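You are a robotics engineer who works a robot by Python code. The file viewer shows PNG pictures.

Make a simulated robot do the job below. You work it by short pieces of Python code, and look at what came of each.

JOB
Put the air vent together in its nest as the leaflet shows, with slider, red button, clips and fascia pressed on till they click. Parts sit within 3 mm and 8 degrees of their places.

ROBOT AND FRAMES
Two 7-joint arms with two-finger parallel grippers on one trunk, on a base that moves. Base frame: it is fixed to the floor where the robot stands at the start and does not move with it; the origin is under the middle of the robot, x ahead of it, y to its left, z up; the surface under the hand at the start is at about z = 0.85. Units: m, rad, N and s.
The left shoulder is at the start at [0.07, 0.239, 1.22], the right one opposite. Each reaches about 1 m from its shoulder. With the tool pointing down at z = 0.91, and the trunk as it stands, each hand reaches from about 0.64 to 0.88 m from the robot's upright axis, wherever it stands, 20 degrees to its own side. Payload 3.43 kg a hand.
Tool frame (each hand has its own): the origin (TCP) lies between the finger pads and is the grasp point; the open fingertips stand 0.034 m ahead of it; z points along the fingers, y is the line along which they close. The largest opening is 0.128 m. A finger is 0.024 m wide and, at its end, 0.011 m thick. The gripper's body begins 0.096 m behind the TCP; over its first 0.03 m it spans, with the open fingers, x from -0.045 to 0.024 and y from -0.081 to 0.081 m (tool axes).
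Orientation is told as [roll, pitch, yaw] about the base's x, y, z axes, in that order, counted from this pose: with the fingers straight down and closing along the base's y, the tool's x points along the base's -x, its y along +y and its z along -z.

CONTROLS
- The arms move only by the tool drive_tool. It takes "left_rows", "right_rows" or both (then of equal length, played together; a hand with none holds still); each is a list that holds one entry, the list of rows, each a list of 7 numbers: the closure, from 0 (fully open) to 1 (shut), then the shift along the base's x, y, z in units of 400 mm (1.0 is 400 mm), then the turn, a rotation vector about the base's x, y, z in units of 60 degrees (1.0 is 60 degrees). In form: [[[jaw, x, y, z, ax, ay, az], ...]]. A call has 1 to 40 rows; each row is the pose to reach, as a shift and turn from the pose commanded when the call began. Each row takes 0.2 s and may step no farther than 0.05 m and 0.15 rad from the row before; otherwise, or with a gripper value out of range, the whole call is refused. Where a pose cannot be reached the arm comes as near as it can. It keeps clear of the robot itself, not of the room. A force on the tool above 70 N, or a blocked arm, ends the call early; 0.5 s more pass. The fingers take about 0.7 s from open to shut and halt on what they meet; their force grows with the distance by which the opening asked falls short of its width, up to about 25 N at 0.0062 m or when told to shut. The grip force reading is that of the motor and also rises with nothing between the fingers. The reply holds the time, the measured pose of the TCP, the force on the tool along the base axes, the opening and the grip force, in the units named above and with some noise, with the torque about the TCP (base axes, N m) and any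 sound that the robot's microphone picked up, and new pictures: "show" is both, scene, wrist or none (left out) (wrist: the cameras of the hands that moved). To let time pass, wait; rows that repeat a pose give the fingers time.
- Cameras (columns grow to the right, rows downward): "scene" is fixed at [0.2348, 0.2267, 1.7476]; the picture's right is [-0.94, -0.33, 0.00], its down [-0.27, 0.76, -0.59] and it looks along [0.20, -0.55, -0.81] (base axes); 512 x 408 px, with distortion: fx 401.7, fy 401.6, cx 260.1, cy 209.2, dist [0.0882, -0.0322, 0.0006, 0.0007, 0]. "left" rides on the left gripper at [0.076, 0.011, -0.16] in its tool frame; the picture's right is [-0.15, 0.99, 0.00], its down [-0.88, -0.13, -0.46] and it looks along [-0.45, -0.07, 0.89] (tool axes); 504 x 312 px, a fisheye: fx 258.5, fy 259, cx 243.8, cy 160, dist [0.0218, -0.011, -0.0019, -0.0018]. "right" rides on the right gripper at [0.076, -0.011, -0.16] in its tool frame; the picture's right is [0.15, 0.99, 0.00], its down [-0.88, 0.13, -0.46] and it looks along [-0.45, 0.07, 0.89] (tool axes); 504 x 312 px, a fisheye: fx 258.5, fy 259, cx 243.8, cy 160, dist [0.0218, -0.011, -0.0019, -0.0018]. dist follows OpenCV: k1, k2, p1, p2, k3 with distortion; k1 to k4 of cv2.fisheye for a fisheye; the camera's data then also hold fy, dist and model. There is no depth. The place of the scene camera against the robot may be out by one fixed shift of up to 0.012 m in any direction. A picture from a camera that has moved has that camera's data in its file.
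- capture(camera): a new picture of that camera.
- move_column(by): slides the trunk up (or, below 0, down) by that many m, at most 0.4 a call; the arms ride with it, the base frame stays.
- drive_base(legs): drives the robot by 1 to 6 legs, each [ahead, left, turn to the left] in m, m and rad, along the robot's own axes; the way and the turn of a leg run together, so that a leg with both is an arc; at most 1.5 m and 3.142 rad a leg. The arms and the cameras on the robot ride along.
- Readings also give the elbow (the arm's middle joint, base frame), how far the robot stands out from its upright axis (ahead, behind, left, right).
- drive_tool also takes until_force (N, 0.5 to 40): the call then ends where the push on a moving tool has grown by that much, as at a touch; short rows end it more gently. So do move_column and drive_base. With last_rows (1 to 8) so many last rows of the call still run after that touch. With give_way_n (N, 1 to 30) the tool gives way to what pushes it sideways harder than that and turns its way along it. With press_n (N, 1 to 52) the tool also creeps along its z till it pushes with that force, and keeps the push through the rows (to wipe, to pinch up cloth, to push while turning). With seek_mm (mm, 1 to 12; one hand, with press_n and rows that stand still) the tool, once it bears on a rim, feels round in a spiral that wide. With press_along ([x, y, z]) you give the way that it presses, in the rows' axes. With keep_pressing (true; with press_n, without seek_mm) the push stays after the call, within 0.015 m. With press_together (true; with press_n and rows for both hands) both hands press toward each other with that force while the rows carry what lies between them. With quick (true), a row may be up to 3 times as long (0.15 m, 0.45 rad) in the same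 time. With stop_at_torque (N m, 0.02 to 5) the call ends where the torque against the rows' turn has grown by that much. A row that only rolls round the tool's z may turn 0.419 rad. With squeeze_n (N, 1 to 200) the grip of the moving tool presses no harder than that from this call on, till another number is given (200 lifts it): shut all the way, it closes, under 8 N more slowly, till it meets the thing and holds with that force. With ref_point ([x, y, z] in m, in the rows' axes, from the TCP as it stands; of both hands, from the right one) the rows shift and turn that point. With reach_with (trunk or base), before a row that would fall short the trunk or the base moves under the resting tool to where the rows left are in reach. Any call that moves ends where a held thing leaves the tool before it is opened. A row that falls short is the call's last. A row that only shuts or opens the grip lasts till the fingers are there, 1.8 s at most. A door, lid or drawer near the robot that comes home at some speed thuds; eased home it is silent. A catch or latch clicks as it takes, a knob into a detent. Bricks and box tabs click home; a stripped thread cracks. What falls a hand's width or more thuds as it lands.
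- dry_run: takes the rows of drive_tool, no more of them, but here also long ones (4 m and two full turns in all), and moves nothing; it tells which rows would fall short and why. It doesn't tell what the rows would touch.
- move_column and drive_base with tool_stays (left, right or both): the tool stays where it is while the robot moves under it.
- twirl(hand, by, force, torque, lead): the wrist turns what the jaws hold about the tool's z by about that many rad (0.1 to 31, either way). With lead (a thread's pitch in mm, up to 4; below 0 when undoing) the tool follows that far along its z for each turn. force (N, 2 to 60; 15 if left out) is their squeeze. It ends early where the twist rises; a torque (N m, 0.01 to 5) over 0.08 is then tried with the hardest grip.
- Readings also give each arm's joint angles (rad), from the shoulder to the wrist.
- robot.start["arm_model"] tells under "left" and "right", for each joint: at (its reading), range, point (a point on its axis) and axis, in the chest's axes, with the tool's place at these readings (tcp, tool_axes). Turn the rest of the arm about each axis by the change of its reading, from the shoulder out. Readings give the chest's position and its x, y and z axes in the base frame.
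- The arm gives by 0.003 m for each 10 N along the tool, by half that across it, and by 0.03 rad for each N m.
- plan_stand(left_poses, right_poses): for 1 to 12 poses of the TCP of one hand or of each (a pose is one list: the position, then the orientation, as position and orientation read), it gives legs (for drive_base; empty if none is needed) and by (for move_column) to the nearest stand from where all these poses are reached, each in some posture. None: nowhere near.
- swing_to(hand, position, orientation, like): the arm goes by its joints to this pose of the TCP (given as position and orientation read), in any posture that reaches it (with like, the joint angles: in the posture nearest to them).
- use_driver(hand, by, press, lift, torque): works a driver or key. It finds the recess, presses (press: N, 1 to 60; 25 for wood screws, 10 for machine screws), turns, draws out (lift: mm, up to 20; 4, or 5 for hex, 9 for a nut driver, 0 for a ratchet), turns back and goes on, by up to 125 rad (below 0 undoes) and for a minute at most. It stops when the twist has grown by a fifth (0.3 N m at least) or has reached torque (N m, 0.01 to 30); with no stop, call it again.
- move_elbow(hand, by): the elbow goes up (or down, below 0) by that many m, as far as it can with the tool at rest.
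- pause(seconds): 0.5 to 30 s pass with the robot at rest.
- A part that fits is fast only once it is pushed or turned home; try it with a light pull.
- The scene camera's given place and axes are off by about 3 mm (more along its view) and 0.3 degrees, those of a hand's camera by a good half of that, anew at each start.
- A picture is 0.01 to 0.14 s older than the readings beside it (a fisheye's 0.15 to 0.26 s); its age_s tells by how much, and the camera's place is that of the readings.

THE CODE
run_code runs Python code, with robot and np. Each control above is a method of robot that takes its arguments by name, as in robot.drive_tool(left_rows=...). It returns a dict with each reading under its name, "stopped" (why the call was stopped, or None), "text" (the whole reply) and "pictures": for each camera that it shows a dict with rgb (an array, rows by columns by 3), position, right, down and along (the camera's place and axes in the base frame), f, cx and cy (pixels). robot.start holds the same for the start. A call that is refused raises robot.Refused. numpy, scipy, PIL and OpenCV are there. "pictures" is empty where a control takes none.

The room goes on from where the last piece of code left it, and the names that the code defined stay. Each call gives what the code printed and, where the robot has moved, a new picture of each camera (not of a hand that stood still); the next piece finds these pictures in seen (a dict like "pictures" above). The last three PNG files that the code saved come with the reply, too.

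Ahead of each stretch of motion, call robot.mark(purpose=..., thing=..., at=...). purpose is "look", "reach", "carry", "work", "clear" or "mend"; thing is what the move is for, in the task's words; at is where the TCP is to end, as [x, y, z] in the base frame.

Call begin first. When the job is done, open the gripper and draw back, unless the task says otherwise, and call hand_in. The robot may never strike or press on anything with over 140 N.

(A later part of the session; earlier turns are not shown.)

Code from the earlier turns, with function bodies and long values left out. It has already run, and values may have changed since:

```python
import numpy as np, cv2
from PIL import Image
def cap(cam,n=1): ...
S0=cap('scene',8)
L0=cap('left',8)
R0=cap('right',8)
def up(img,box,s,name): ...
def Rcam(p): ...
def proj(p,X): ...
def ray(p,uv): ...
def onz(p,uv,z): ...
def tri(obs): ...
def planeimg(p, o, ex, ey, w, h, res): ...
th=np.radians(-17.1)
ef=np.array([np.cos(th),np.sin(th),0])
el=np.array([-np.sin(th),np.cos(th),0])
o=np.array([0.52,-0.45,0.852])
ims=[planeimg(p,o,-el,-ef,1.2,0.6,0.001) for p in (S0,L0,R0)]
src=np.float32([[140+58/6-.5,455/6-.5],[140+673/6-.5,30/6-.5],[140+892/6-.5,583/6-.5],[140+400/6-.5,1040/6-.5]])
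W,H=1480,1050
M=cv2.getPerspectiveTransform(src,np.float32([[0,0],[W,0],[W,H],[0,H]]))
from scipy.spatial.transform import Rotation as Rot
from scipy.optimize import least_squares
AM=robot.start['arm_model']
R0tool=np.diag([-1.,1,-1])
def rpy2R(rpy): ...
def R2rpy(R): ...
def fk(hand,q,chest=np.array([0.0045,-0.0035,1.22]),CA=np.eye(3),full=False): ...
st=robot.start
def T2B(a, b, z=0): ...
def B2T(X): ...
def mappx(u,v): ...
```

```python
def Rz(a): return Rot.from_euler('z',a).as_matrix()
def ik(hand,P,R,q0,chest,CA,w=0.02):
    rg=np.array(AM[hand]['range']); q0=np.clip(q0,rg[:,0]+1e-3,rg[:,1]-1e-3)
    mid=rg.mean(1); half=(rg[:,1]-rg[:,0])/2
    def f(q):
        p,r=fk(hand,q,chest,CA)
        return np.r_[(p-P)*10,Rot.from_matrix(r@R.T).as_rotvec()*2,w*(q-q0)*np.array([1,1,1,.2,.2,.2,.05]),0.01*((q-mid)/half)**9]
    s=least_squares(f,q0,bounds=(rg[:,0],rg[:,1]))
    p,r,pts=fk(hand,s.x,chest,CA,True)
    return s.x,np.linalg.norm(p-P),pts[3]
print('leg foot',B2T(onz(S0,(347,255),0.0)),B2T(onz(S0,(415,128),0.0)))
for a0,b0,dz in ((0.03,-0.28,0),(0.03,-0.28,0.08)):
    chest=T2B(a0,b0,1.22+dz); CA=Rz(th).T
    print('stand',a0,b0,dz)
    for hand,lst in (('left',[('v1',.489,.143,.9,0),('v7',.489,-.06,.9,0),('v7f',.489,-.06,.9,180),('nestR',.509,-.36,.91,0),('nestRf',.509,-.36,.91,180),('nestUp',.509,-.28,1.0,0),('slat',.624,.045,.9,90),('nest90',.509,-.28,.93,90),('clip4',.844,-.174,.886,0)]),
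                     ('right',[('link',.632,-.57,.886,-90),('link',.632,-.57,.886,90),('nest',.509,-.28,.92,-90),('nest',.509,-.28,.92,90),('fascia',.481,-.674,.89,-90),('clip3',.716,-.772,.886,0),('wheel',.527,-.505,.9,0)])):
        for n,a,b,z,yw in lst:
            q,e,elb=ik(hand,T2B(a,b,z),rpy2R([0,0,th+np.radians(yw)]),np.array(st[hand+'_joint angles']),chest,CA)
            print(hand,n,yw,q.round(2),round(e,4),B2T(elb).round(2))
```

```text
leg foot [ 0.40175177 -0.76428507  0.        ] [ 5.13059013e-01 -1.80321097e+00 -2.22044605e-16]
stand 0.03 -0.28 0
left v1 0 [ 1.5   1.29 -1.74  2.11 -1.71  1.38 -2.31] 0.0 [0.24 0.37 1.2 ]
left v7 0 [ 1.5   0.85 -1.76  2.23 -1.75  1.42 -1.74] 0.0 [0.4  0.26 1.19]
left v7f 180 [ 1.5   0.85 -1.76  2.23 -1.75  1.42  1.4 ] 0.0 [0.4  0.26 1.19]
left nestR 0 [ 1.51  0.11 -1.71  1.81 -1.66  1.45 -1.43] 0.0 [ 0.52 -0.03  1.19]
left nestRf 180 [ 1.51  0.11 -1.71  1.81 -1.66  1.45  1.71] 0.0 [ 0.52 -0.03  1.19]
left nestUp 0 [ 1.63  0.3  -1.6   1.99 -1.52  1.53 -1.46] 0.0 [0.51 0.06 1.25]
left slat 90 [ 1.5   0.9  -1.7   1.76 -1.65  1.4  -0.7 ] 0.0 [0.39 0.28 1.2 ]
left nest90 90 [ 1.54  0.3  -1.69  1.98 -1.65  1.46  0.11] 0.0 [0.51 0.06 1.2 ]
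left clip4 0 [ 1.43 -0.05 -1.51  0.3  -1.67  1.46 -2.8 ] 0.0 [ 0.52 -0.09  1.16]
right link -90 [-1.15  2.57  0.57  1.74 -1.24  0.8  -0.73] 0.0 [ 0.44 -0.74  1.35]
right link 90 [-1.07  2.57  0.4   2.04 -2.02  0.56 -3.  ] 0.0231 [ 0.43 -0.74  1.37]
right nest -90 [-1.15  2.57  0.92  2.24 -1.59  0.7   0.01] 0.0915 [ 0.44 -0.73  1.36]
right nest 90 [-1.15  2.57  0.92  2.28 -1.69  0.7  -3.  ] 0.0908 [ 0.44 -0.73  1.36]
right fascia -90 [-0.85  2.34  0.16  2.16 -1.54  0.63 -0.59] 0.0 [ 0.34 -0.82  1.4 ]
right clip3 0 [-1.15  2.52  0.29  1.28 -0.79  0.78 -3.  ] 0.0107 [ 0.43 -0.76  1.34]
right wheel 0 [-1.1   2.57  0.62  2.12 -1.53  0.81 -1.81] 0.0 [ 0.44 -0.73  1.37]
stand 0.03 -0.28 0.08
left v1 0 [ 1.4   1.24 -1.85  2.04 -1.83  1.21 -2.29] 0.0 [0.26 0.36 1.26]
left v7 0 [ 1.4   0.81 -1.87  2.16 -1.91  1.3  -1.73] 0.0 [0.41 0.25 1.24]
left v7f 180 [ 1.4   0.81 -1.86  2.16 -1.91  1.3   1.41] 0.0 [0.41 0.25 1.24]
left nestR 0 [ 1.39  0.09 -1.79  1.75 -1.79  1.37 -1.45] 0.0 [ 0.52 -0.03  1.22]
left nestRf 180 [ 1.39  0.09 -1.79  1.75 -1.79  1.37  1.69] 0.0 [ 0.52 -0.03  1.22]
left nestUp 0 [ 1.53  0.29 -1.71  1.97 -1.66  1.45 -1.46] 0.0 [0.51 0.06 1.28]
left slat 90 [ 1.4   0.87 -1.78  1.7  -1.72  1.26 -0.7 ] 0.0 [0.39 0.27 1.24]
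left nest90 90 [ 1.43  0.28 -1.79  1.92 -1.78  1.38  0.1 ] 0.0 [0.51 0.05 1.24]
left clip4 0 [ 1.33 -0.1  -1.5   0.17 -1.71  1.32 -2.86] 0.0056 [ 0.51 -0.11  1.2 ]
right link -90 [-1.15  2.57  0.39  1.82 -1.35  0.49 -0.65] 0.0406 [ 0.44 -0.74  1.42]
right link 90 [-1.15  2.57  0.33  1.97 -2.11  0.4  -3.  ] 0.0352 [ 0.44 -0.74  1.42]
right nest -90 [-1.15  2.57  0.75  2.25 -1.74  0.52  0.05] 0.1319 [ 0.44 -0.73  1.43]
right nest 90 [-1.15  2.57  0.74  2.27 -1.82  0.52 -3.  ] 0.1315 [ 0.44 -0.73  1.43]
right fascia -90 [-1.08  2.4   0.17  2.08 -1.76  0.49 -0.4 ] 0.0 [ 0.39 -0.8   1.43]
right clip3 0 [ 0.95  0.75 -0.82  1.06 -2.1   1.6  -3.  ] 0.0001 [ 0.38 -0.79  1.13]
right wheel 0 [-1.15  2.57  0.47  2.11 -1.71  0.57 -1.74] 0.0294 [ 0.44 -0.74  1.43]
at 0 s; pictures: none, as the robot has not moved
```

```python
LOG=[]
def show(r,keys=None):
    print(r['text'])
d=T2B(0.04,-0.28)[:2]-np.array([-0.0016,0.0002])
v=(Rz(-th/2)[:2,:2]@d)/(np.sin(th/2)/(th/2))
print(v)
robot.mark(purpose='reach',thing='stand in front of the nest, for the vanes',at=list(T2B(0.626,-0.381,1.144)))
r=robot.drive_base(legs=[[float(v[0]),float(v[1]),float(th)]])
show(r); last=r
```

```text
[-0.00046258 -0.28384731]
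clock: 2.3
left_position: [0.4889, -0.5438, 1.1455]
left_orientation: [-0.002, 0.002, -0.296]
left_wrist_force: [0.2, 0.7, 0.4]
left_moment: [0.01, -0.02, 0.01]
left_width: 0.1278
left_grip_force: 0.1
left_joint angles: [1.799, 0.037, -1.449, 1.386, -1.368, 1.737, -1.761]
left_elbow: [0.4887, -0.2095, 1.3197]
right_position: [0.1844, -0.8359, 1.2139]
right_orientation: [-0.001, 0.002, -0.296]
right_wrist_force: [-0.4, 0.0, -0.1]
right_moment: [0.0, 0.0, 0.04]
right_width: 0.1278
right_grip_force: 0.1
right_joint angles: [0.159, 2.147, 0.084, 2.1, -0.951, 1.494, -2.66]
right_elbow: [-0.1535, -0.8702, 1.4562]
trunk travel left (down, up): [-0.7, 0.24]
robot x, y, heading: [-0.0437, -0.2868, -0.294]
stands out: [0.632, 0.299, 0.305, 0.685]
chest position: [-0.039, -0.2814, 1.2192]
chest axes: [[0.9561, -0.2932, -0.0034], [0.2932, 0.9561, 0.0002], [0.0032, -0.0012, 1.0]]
at 2 s; pictures: scene, right, left
```

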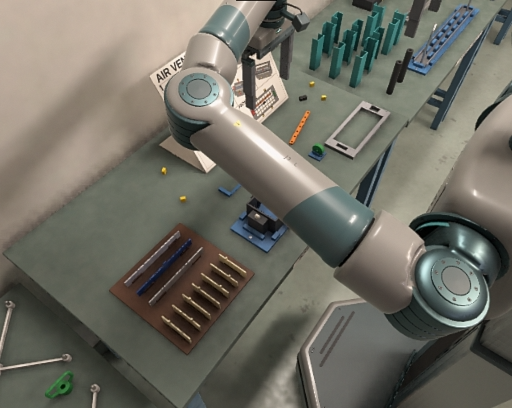

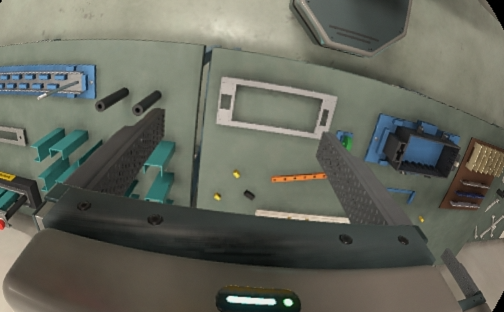

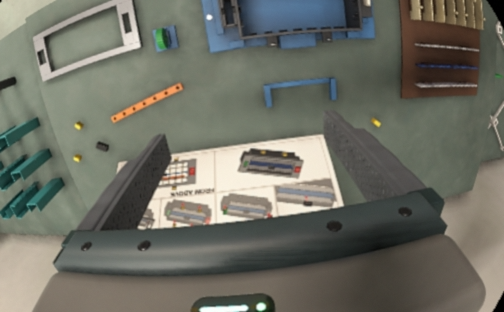

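```python
S1=cap('scene',4); L1=cap('left',8); R1=cap('right',8)
up(S1['rgb'],(0,0,512,408),3,'a.png')
up(L1['rgb'],(0,0,504,260),3.4,'b.png')
up(R1['rgb'],(0,0,504,280),3.4,'c.png')
```

```text
at 2 s; pictures: a.png, b.png, c.png
```

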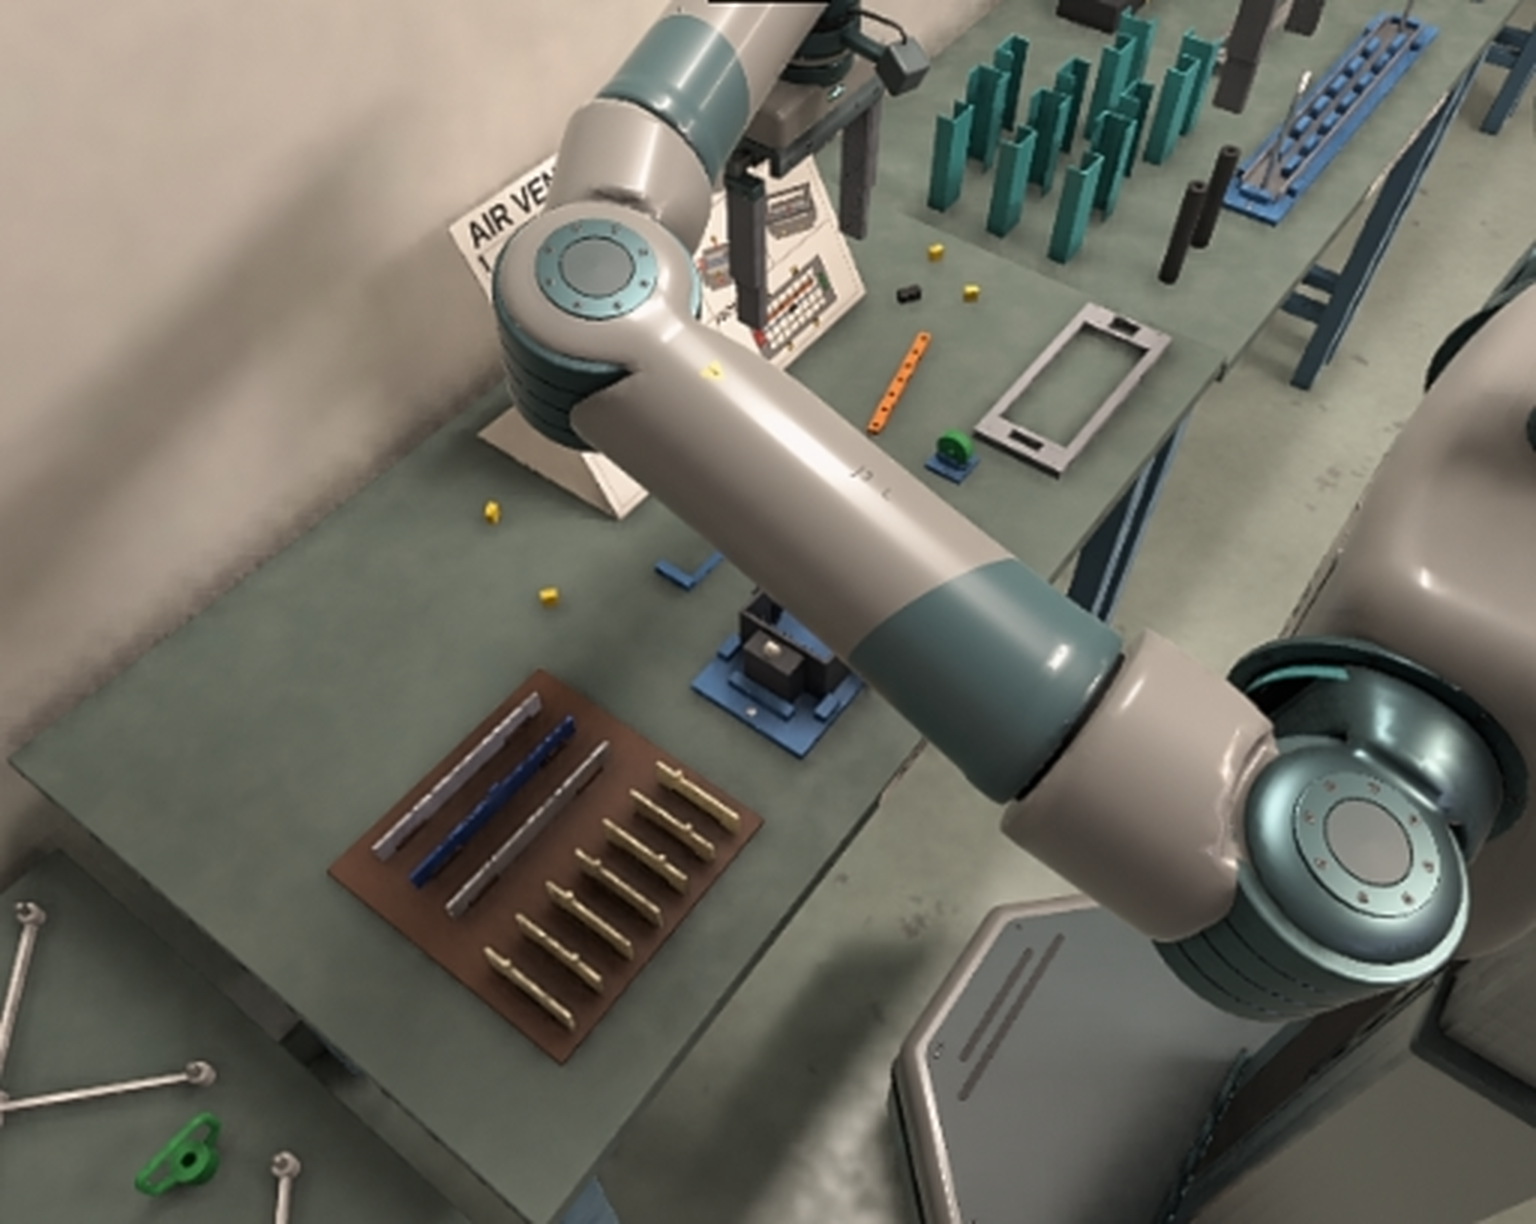

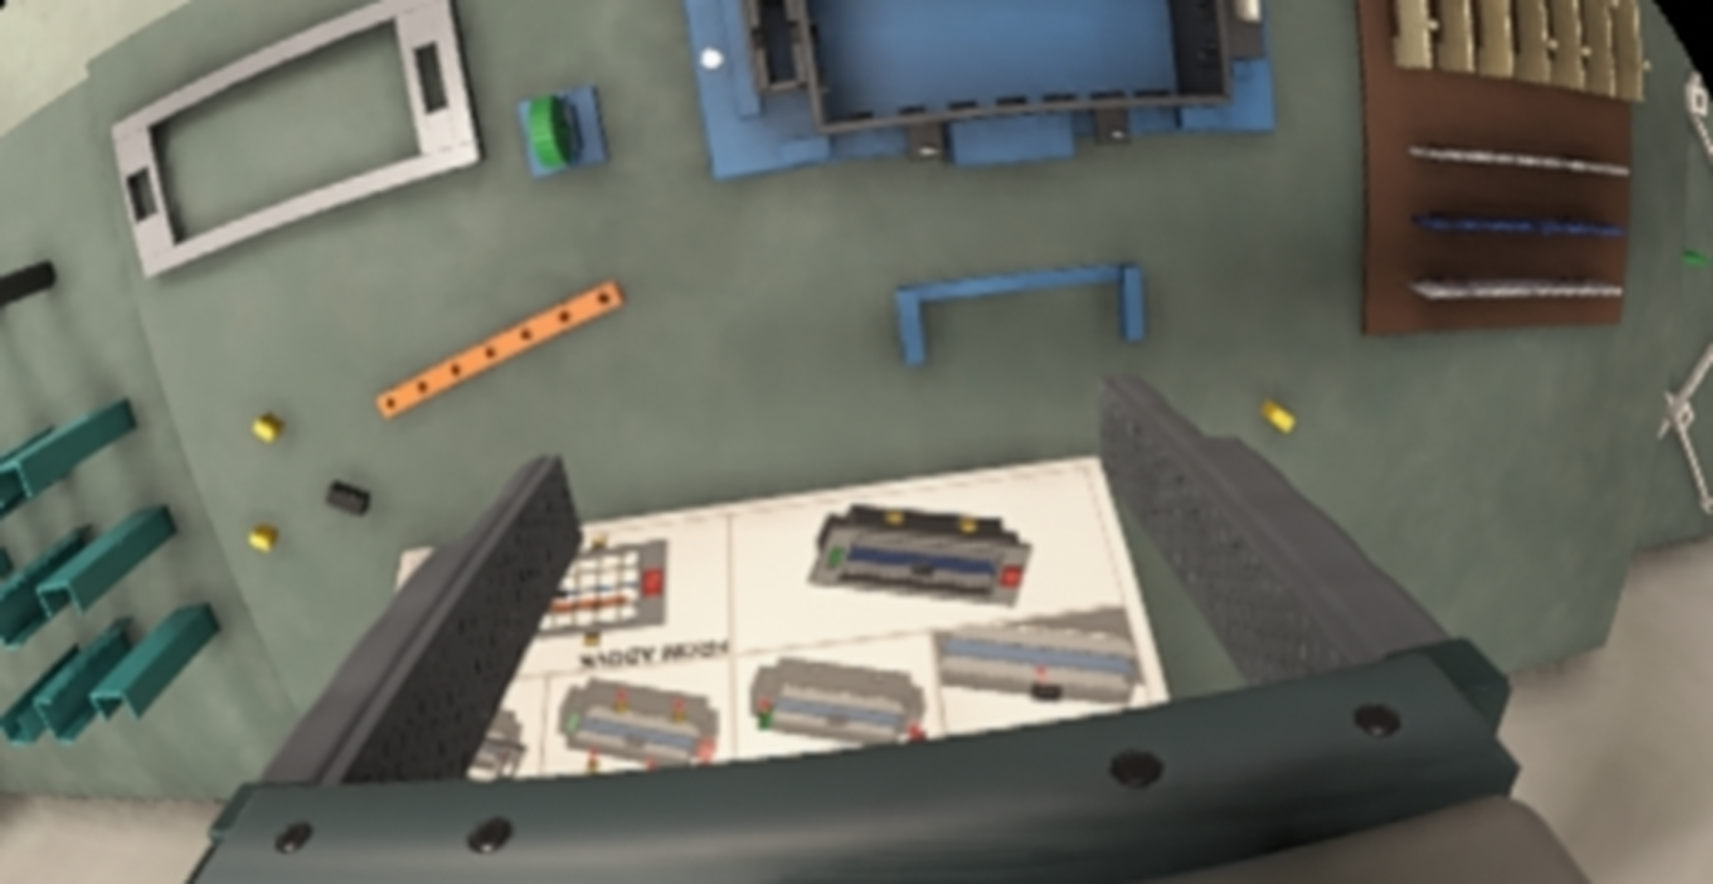

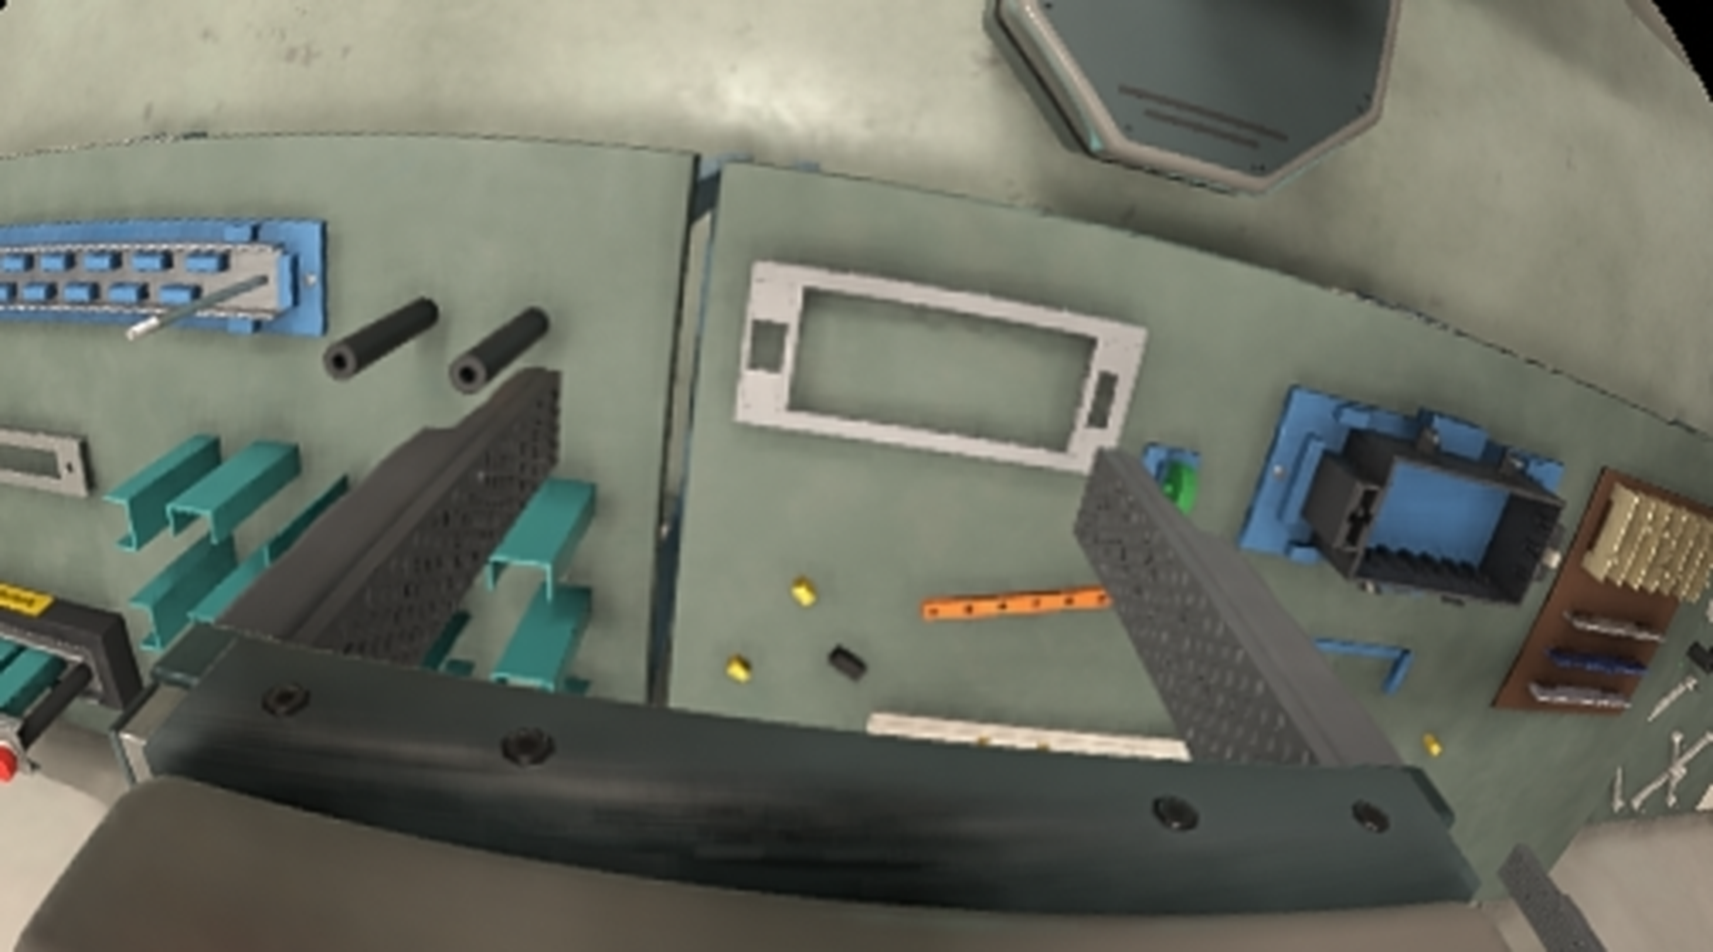

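```python
rs=[robot.capture(camera='left') for i in range(6)]
print(rs[0].keys()); print(rs[0]['text'])
for r in rs:
    p=r['pictures']['left']; print(p['position'],p['right'],p['along'],r.get('left_position'),r.get('left_orientation'))
ims=np.array([r['pictures']['left']['rgb'] for r in rs]).astype(float)
print(ims.mean((1,2,3)), ims.std(0)[100:120,200:240].mean())
for i in range(1,6): print(cv2.phaseCorrelate(ims[0].mean(2)[:130],ims[i].mean(2)[:130]))
print(seen['left']['position'],seen['left']['right'],seen['left']['along'])
```

```text
dict_keys(['stopped', 'text', 'taken', 'pictures'])
taken
[ 0.4188 -0.5106  1.3041] [ 4.300e-01  9.029e-01 -4.000e-04] [ 0.4099 -0.1956 -0.8909] None None
[ 0.4188 -0.5106  1.3041] [ 4.300e-01  9.029e-01 -4.000e-04] [ 0.4099 -0.1956 -0.8909] None None
[ 0.4188 -0.5106  1.3041] [ 4.300e-01  9.029e-01 -4.000e-04] [ 0.4099 -0.1956 -0.8909] None None
[ 0.4188 -0.5106  1.3041] [ 4.300e-01  9.029e-01 -4.000e-04] [ 0.4099 -0.1956 -0.8909] None None
[ 0.4188 -0.5106  1.3041] [ 4.300e-01  9.029e-01 -4.000e-04] [ 0.4099 -0.1956 -0.8909] None None
[ 0.4188 -0.5106  1.3041] [ 4.300e-01  9.029e-01 -4.000e-04] [ 0.4099 -0.1956 -0.8909] None None
[ 99.88727997 107.77559439 109.19041472 105.47291751 102.17565459
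 110.61554784] 4.091247335860787
((0.0059424832919035, 0.5067111786767811), 0.9882355909482358)
((0.006124517210594149, 0.5071364814104555), 0.9889972603182636)
((0.0010735595770654527, 0.5085609781317544), 0.9868580269399415)
((-0.006310492132172385, 0.5059297859718015), 0.9870219190610036)
((0.004884429256577505, 0.5065554963789509), 0.9871494867323808)
[ 0.4188 -0.5106  1.3041] [ 4.300e-01  9.029e-01 -4.000e-04] [ 0.4099 -0.1956 -0.8909]
at 2 s; pictures: none, as the robot has not moved
```

```python
from scipy.spatial.transform import Slerp
from scipy.interpolate import PchipInterpolator
POSE={}; JAW={'left':0.0,'right':0.0}; MOUNTS={'left':[],'right':[]}
def note_reading(r):
    global last
    last=r
    for h in ('left','right'):
        if h+'_position' in r:
            POSE[h]=(np.array(r[h+'_position'],float),rpy2R(r[h+'_orientation']))
            p=r.get('pictures',{}).get(h)
            if p is not None:
                P_,R_=POSE[h]; MOUNTS[h].append((R_.T@(p['position']-P_),R_.T@Rcam(p).T))
note_reading(robot.start)
note_reading(dict(left_position=[0.4889,-0.5438,1.1455],left_orientation=[-0.002,0.002,-0.296],right_position=[0.1844,-0.8359,1.2139],right_orientation=[-0.001,0.002,-0.296],pictures={'left':L1,'right':R1}))
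for h in MOUNTS:
    for t_,R_ in MOUNTS[h]: print(h,t_.round(4),Rot.from_matrix(R_).as_euler('zxz',degrees=True).round(2))
def Ryaw(deg): return rpy2R([0,0,th+np.radians(deg)])
def jaw_for(w): return float(np.clip(1-w/0.128,0,1))
def brief(r,hand):
    P_=B2T(np.array(r[hand+'_position'])); o_=np.array(r[hand+'_orientation'])
    F=np.array(r[hand+'_wrist_force']); 
    print(f"t={r['clock']} {hand} bench={P_.round(4)} rp={o_[:2]} yaw={np.degrees(o_[2]-th):.2f} F={B2T(F).round(1)} M={B2T(np.array(r[hand+'_moment'])).round(2)} w={r[hand+'_width']} g={r[hand+'_grip_force']} stop={r['stopped']}")
    known=('clock','left_','right_','trunk','robot x','stands out','chest')
    for ln in r['text'].split('\n'):
        if not ln.startswith(known) or 'mean' in ln.split(':')[0]: print('   >',ln)
def plan_rows(hand,wps,turn=None,jaw=None,v=0.035,w=0.12,jaw_span=(0,1),turn_span=(0,1),hold=0,start=None,nmin=1):
    """wps: list of base-frame points. turn: total rotation vector (rad). Smooth path, eased."""
    P0=POSE[hand][0] if start is None else start
    pts=np.array([P0]+[np.array(x,float) for x in wps])
    seg=np.maximum(np.linalg.norm(np.diff(pts,axis=0),axis=1),1e-6); s=np.r_[0,np.cumsum(seg)]
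    f=PchipInterpolator(s/s[-1],pts,axis=0) if len(pts)>2 else (lambda u:P0+np.outer(u,pts[1]-P0))
    turn=np.zeros(3) if turn is None else np.array(turn,float)
    j0=JAW[hand]; j1=j0 if jaw is None else jaw
    for n in range(nmin,41):
        x=np.arange(0,n+1)/n
        u=0.5*x+0.5*(3*x*x-2*x**3) if n>2 else x
        X=f(u); tt=np.clip((u-turn_span[0])/(turn_span[1]-turn_span[0]),0,1)
        if np.linalg.norm(np.diff(X,axis=0),axis=1).max()<=v*1.25 and np.abs(np.diff(tt)).max()*np.linalg.norm(turn)<=min(w*1.25,0.148): break
    jj=j0+(j1-j0)*np.clip((u-jaw_span[0])/(jaw_span[1]-jaw_span[0]),0,1)
    rows=[[float(jj[i])]+list((X[i]-P0)/0.4)+list(turn*tt[i]/(np.pi/3)) for i in range(1,n+1)]
    rows=[[float(c) for c in r_] for r_ in rows]
    rows+= [rows[-1]]*hold
    return rows
def turn_to(hand,R,long=0):
    rv=Rot.from_matrix(R@POSE[hand][1].T).as_rotvec()
    if long and np.sign(rv[2])!=np.sign(long):
        a=np.linalg.norm(rv); rv=rv/a*(a-2*np.pi)
    return rv
def run(hand,rows,dry=False,**kw):
    if dry:
        r=robot.dry_run(**{hand+'_rows':[rows]}); print(len(rows),'rows;',r['text']); return r
    r=robot.drive_tool(**{hand+'_rows':[rows]},**kw)
    JAW[hand]=rows[-1][0]; note_reading(r); LOG.append(r); brief(r,hand); return r
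def go(hand,wps,R=None,jaw=None,long=0,dry=False,v=0.035,w=0.12,jaw_span=(0,1),turn_span=(0,1),hold=0,nmin=1,**kw):
    wps=[T2B(*x) for x in wps]
    turn=None if R is None else turn_to(hand,R,long)
    rows=plan_rows(hand,wps,turn,jaw,v,w,jaw_span,turn_span,hold,nmin=nmin)
    return run(hand,rows,dry,**kw)
VIEWS={'L0':L0,'L1':L1,'R0':R0,'R1':R1,'S0':S0,'S1':S1}
def snap(name,cam,n=4):
    p=cap(cam,n); p.pop('ims'); p['cam']=cam; VIEWS[name]=p
    if cam in POSE:
        P_,R_=POSE[cam]; p['tcp']=P_.copy(); p['Rt']=R_.copy(); p['width']=last.get(cam+'_width')
        MOUNTS[cam].append((R_.T@(p['position']-P_),R_.T@Rcam(p).T))
    return p
go('left',[(0.55,-0.28,1.0)],R=Ryaw(0),dry=True)
robot.mark(purpose='reach',thing='first vane, by way of the housing',at=list(T2B(0.55,-0.28,1.0)))
go('left',[(0.55,-0.28,1.0)],R=Ryaw(0))
L2=snap('L2','left',6)
up(L2['rgb'],(60,0,440,190),4.5,'a.png')
```

```text
left [ 0.0783  0.0122 -0.1608] [179.82  27.01 -81.45]
left [ 0.0771  0.011  -0.1585] [-179.76   27.11  -81.7 ]
right [ 0.0771 -0.0104 -0.1595] [-179.9    27.17  -98.56]
right [ 0.0758 -0.0107 -0.1594] [-179.87   27.11  -98.46]
6 rows; every row is in reach
t=4.6 left bench=[ 0.5497 -0.2822  1.0006] rp=[0.001 0.002] yaw=0.08 F=[-0.4  0.6  0.5] M=[ 0.04 -0.05  0.01] w=0.1278 g=0.1 stop=None
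   > left joints allow a turn about the tool's z of: [1.396, -4.538]
at 5 s; pictures: scene, left, a.png
```

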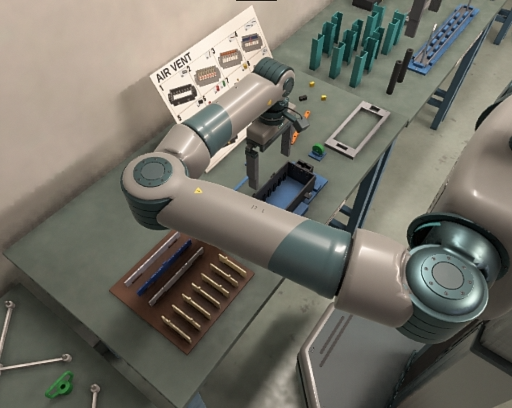

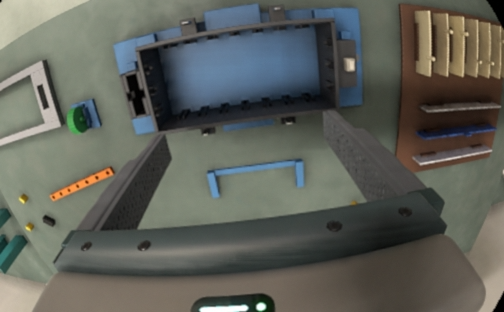

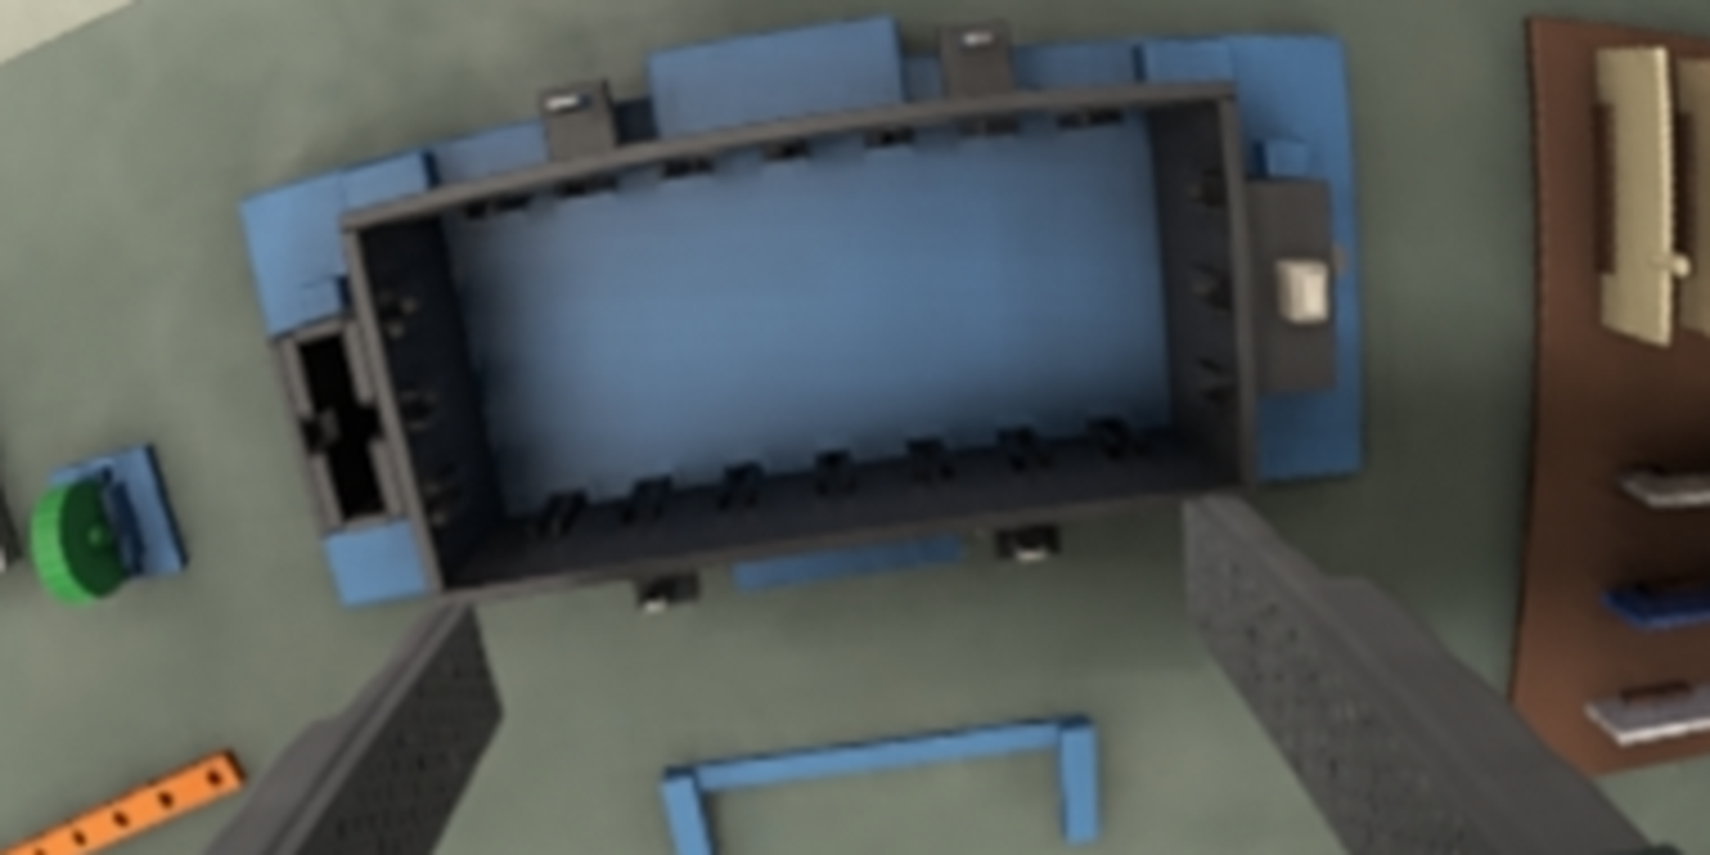

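```python
from PIL import ImageDraw
def gam(img,g): return (255*(img/255.0)**g).astype(np.uint8)
def bview(p,c,size,res=0.0002,ax='z',g=1.0,grid=0.01,marks=None,lines=None,gain=1.0):
    """rectified view in bench coords. ax='z': right=-b, down=-a ; 'a': plane a=const right=-b, down=-z ; 'b': plane b=const right=+a, down=-z"""
    ex,ey={'z':((0,-1,0),(-1,0,0)),'a':((0,-1,0),(0,0,-1)),'b':((1,0,0),(0,0,-1))}[ax]
    ex=np.array(ex,float); ey=np.array(ey,float); c=np.array(c,float)
    im=planeimg(p,T2B(*c),T2B(*ex),T2B(*ey),size[0],size[1],res)
    im=np.clip(gam(im,g)*gain,0,255).astype(np.uint8)
    I=Image.fromarray(im); D=ImageDraw.Draw(I); W,H=I.size
    n=np.cross(ex,ey); cam=B2T(p['position'])
    def topx(X):
        X=np.array(X,float); t=((c-cam)@n)/((X-cam)@n); Y=cam+(X-cam)*t
        return ((Y-c)@ex/res+W/2-.5,(Y-c)@ey/res+H/2-.5)
    if grid:
        for e,ii in ((ex,0),(ey,1)):
            k=np.argmax(np.abs(e)); half=size[ii]/2
            for val in np.arange(np.ceil((c[k]-half)/grid),np.floor((c[k]+half)/grid)+1)*grid:
                X=c.copy(); X[k]=val; q=topx(X)
                if ii==0: D.line([(q[0],0),(q[0],8)],fill=(255,255,0)); D.text((q[0]-10,9),f'{val*1000:.0f}',fill=(255,255,0))
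                else: D.line([(0,q[1]),(8,q[1])],fill=(255,255,0)); D.text((10,q[1]-5),f'{val*1000:.0f}',fill=(255,255,0))
    for X in (marks if marks is not None else []):
        q=topx(X); D.ellipse([q[0]-2,q[1]-2,q[0]+2,q[1]+2],fill=(255,0,0))
    for A,B in (lines if lines is not None else []):
        D.line([topx(A),topx(B)],fill=(255,0,255))
    return np.array(I)
def save(name,*ims,h=False):
    if h:
        H=max(i.shape[0] for i in ims); ims=[np.pad(i,((0,H-i.shape[0]),(0,4),(0,0))) for i in ims]; Image.fromarray(np.hstack(ims)).save(name)
    else:
        W=max(i.shape[1] for i in ims); ims=[np.pad(i,((0,4),(0,W-i.shape[1]),(0,0))) for i in ims]; Image.fromarray(np.vstack(ims)).save(name)
c=(0.507,-0.28,0.915)
save('a.png',bview(L2,c,(0.3,0.16),g=0.6),bview(R0,c,(0.3,0.16),g=0.6))
save('b.png',bview(L0,c,(0.3,0.16),g=0.6),bview(S0,c,(0.3,0.16),g=0.6))
```

```text
at 5 s; pictures: a.png, b.png
```

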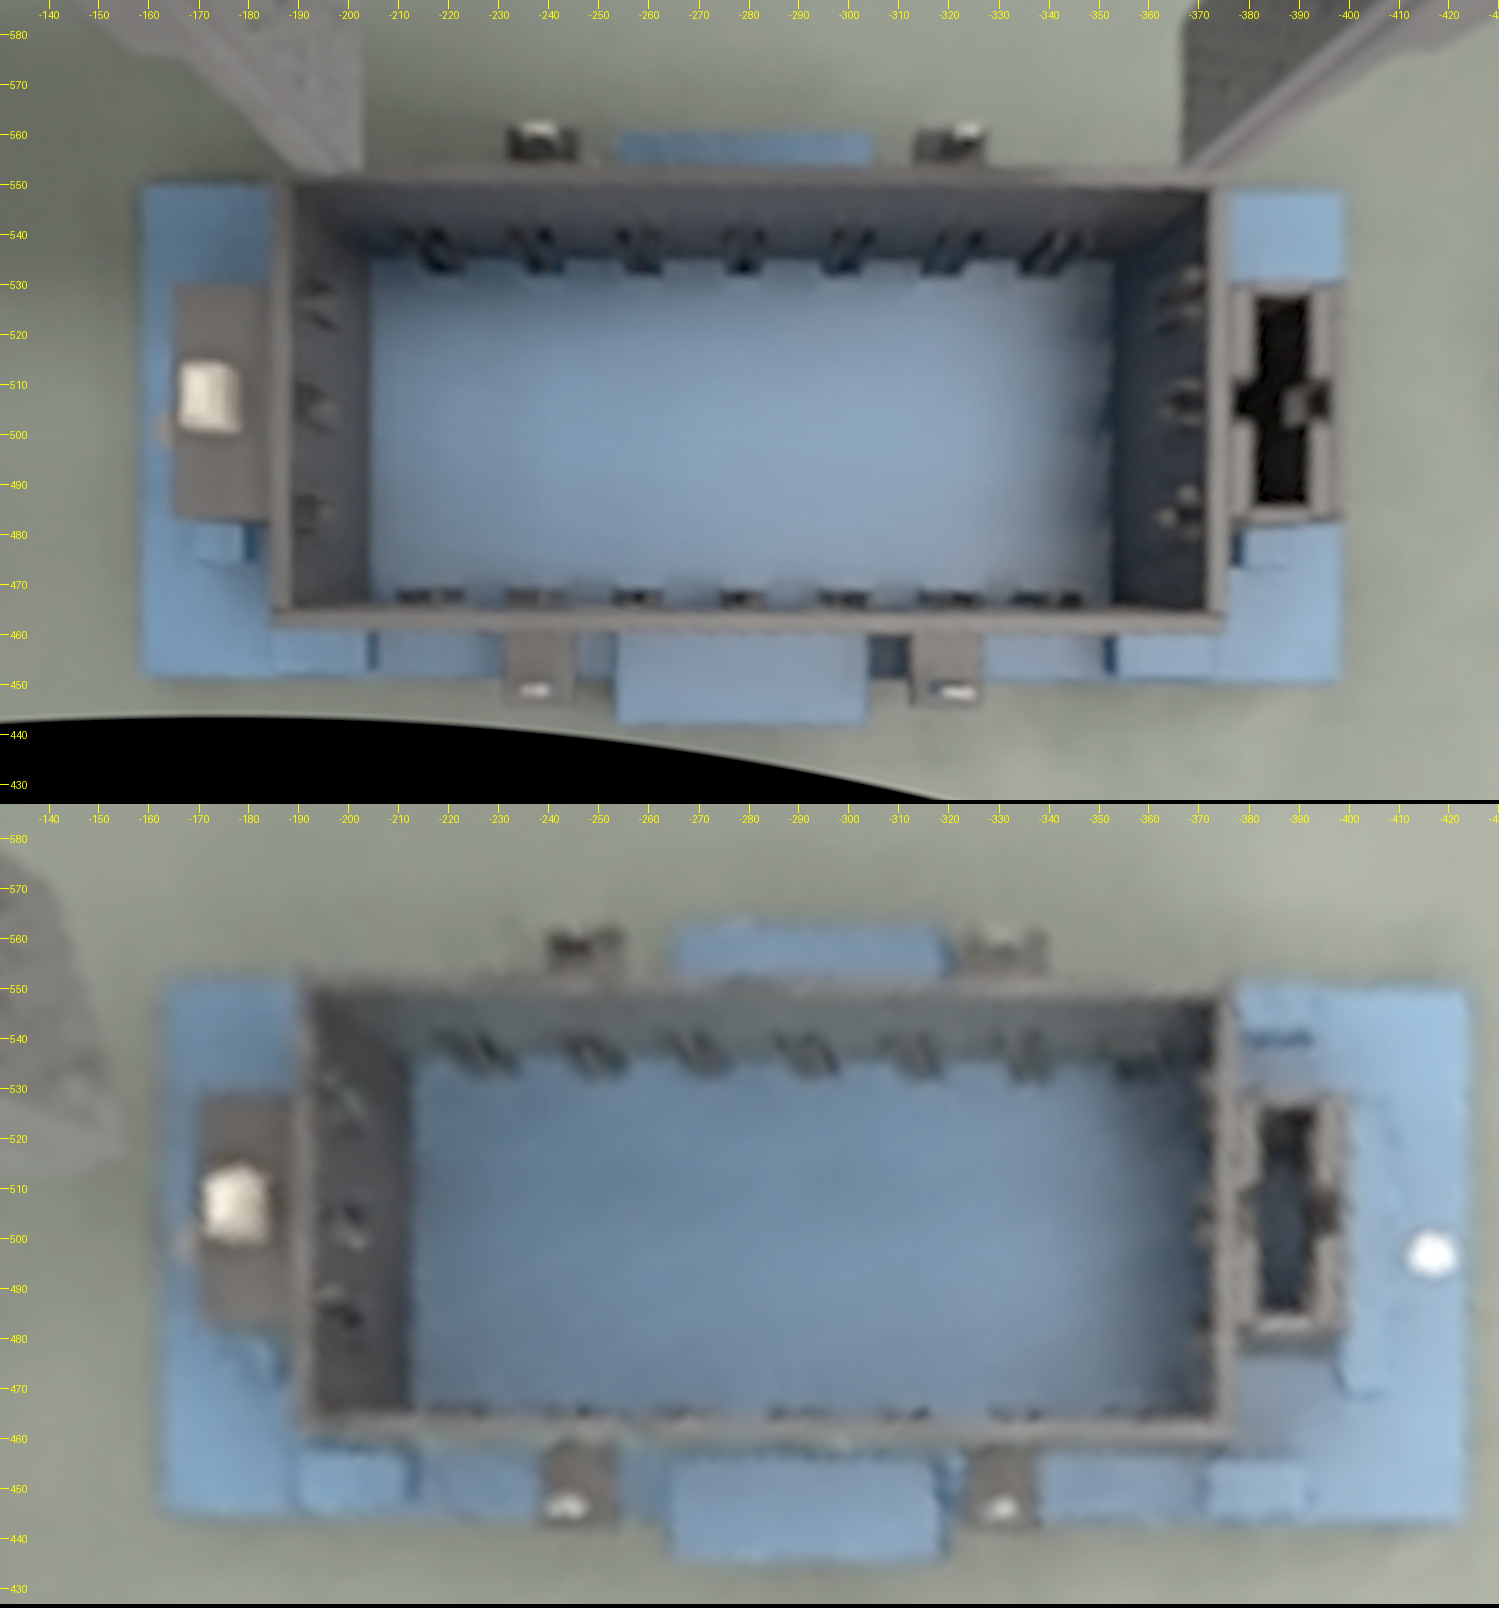

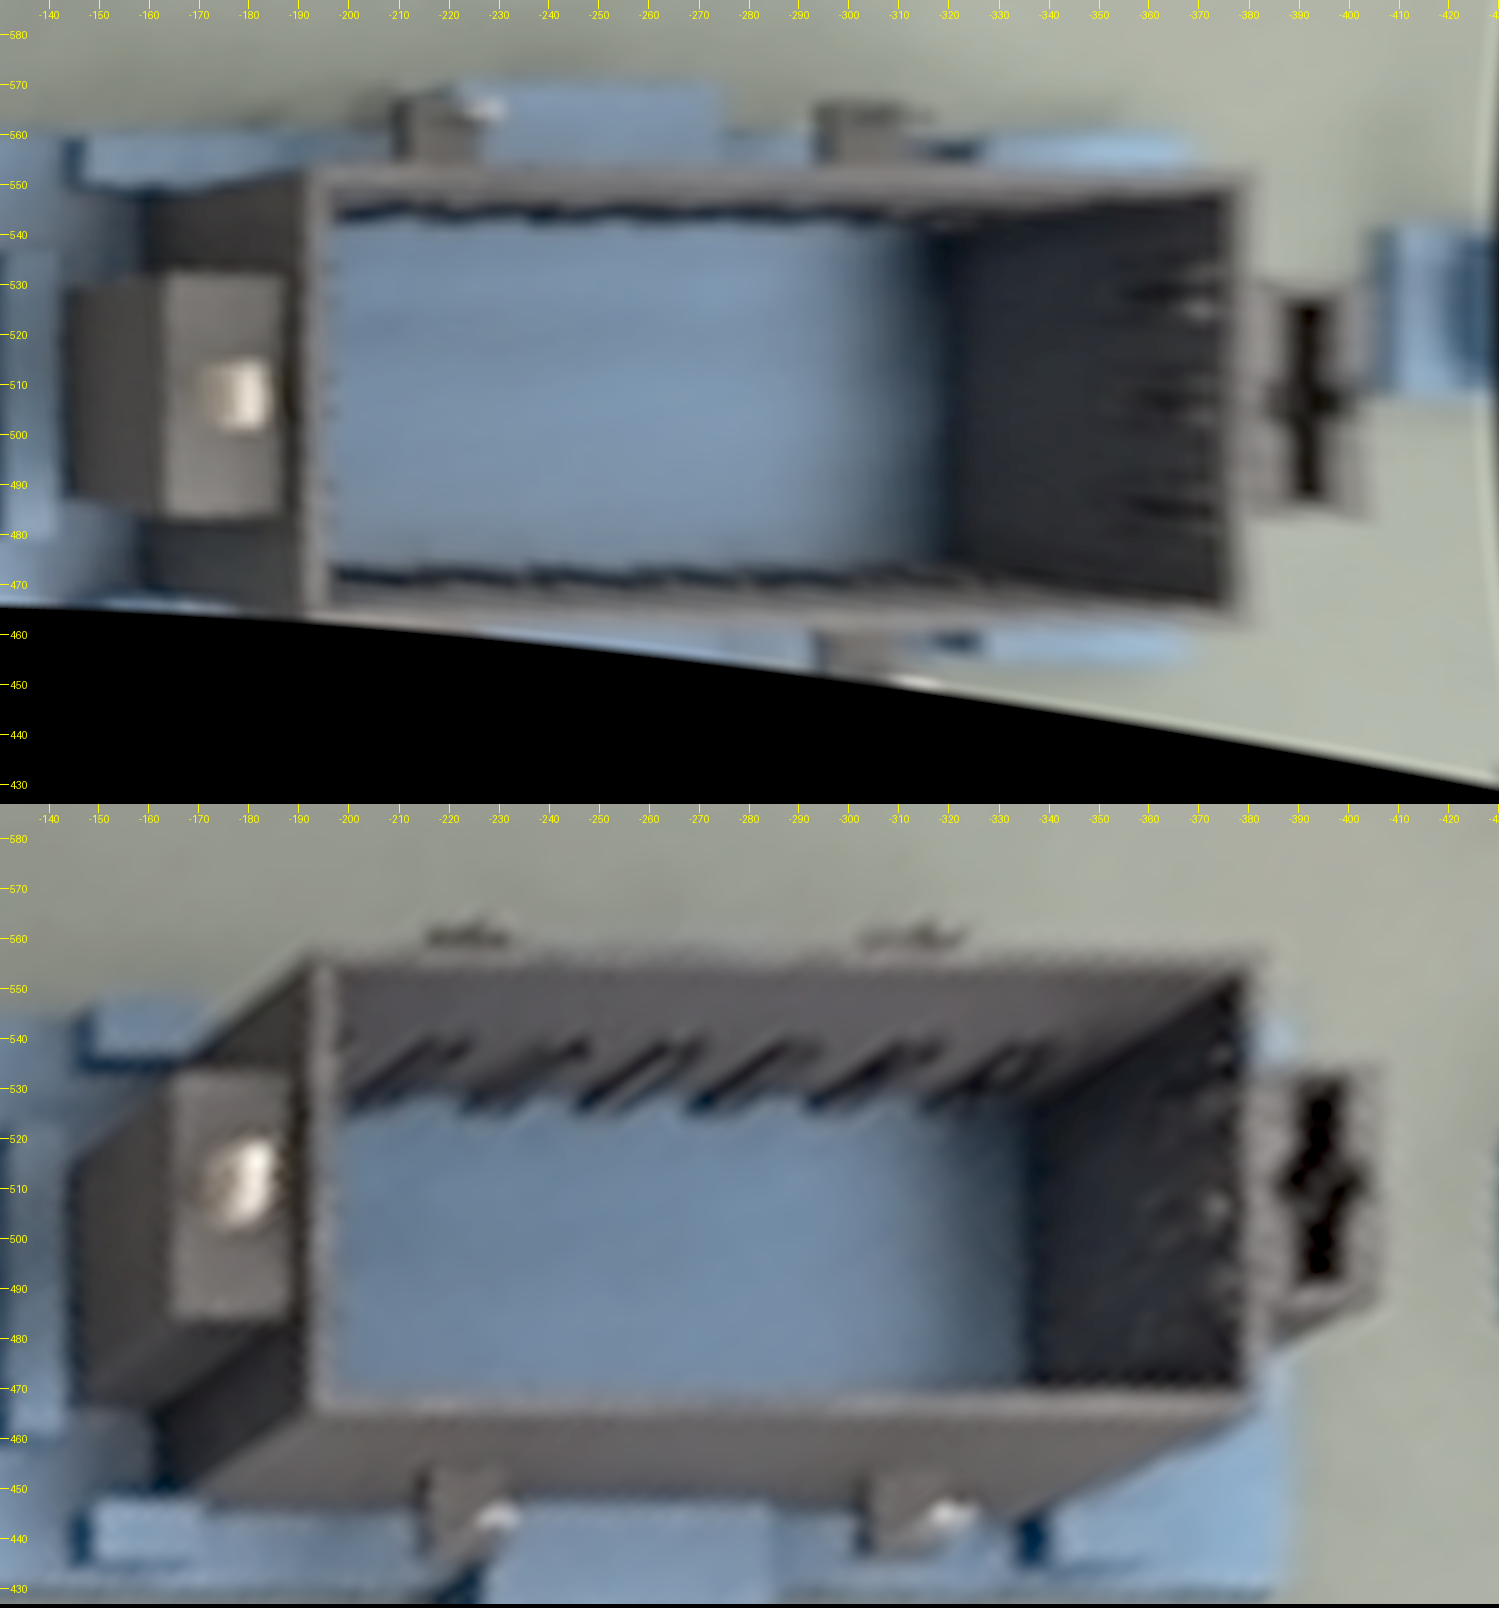

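```python
c=(0.546,-0.28,0.89)
save('a.png',*[bview(p,c,(0.22,0.08),res=0.0002,ax='a',g=0.5,gain=1.3) for p in (L2,S0,R0,R1)])
c=(0.49,0.04,0.878)
save('b.png',*[bview(p,c,(0.28,0.12),res=0.00025) for p in (L0,S0,L2,R0)])
c=(0.507,-0.369,0.89)
save('c.png',*[bview(p,c,(0.11,0.08),res=0.00012,ax='b',g=0.5,gain=1.5) for p in (L0,L2)])
```

```text
at 5 s; pictures: a.png, b.png, c.png
```

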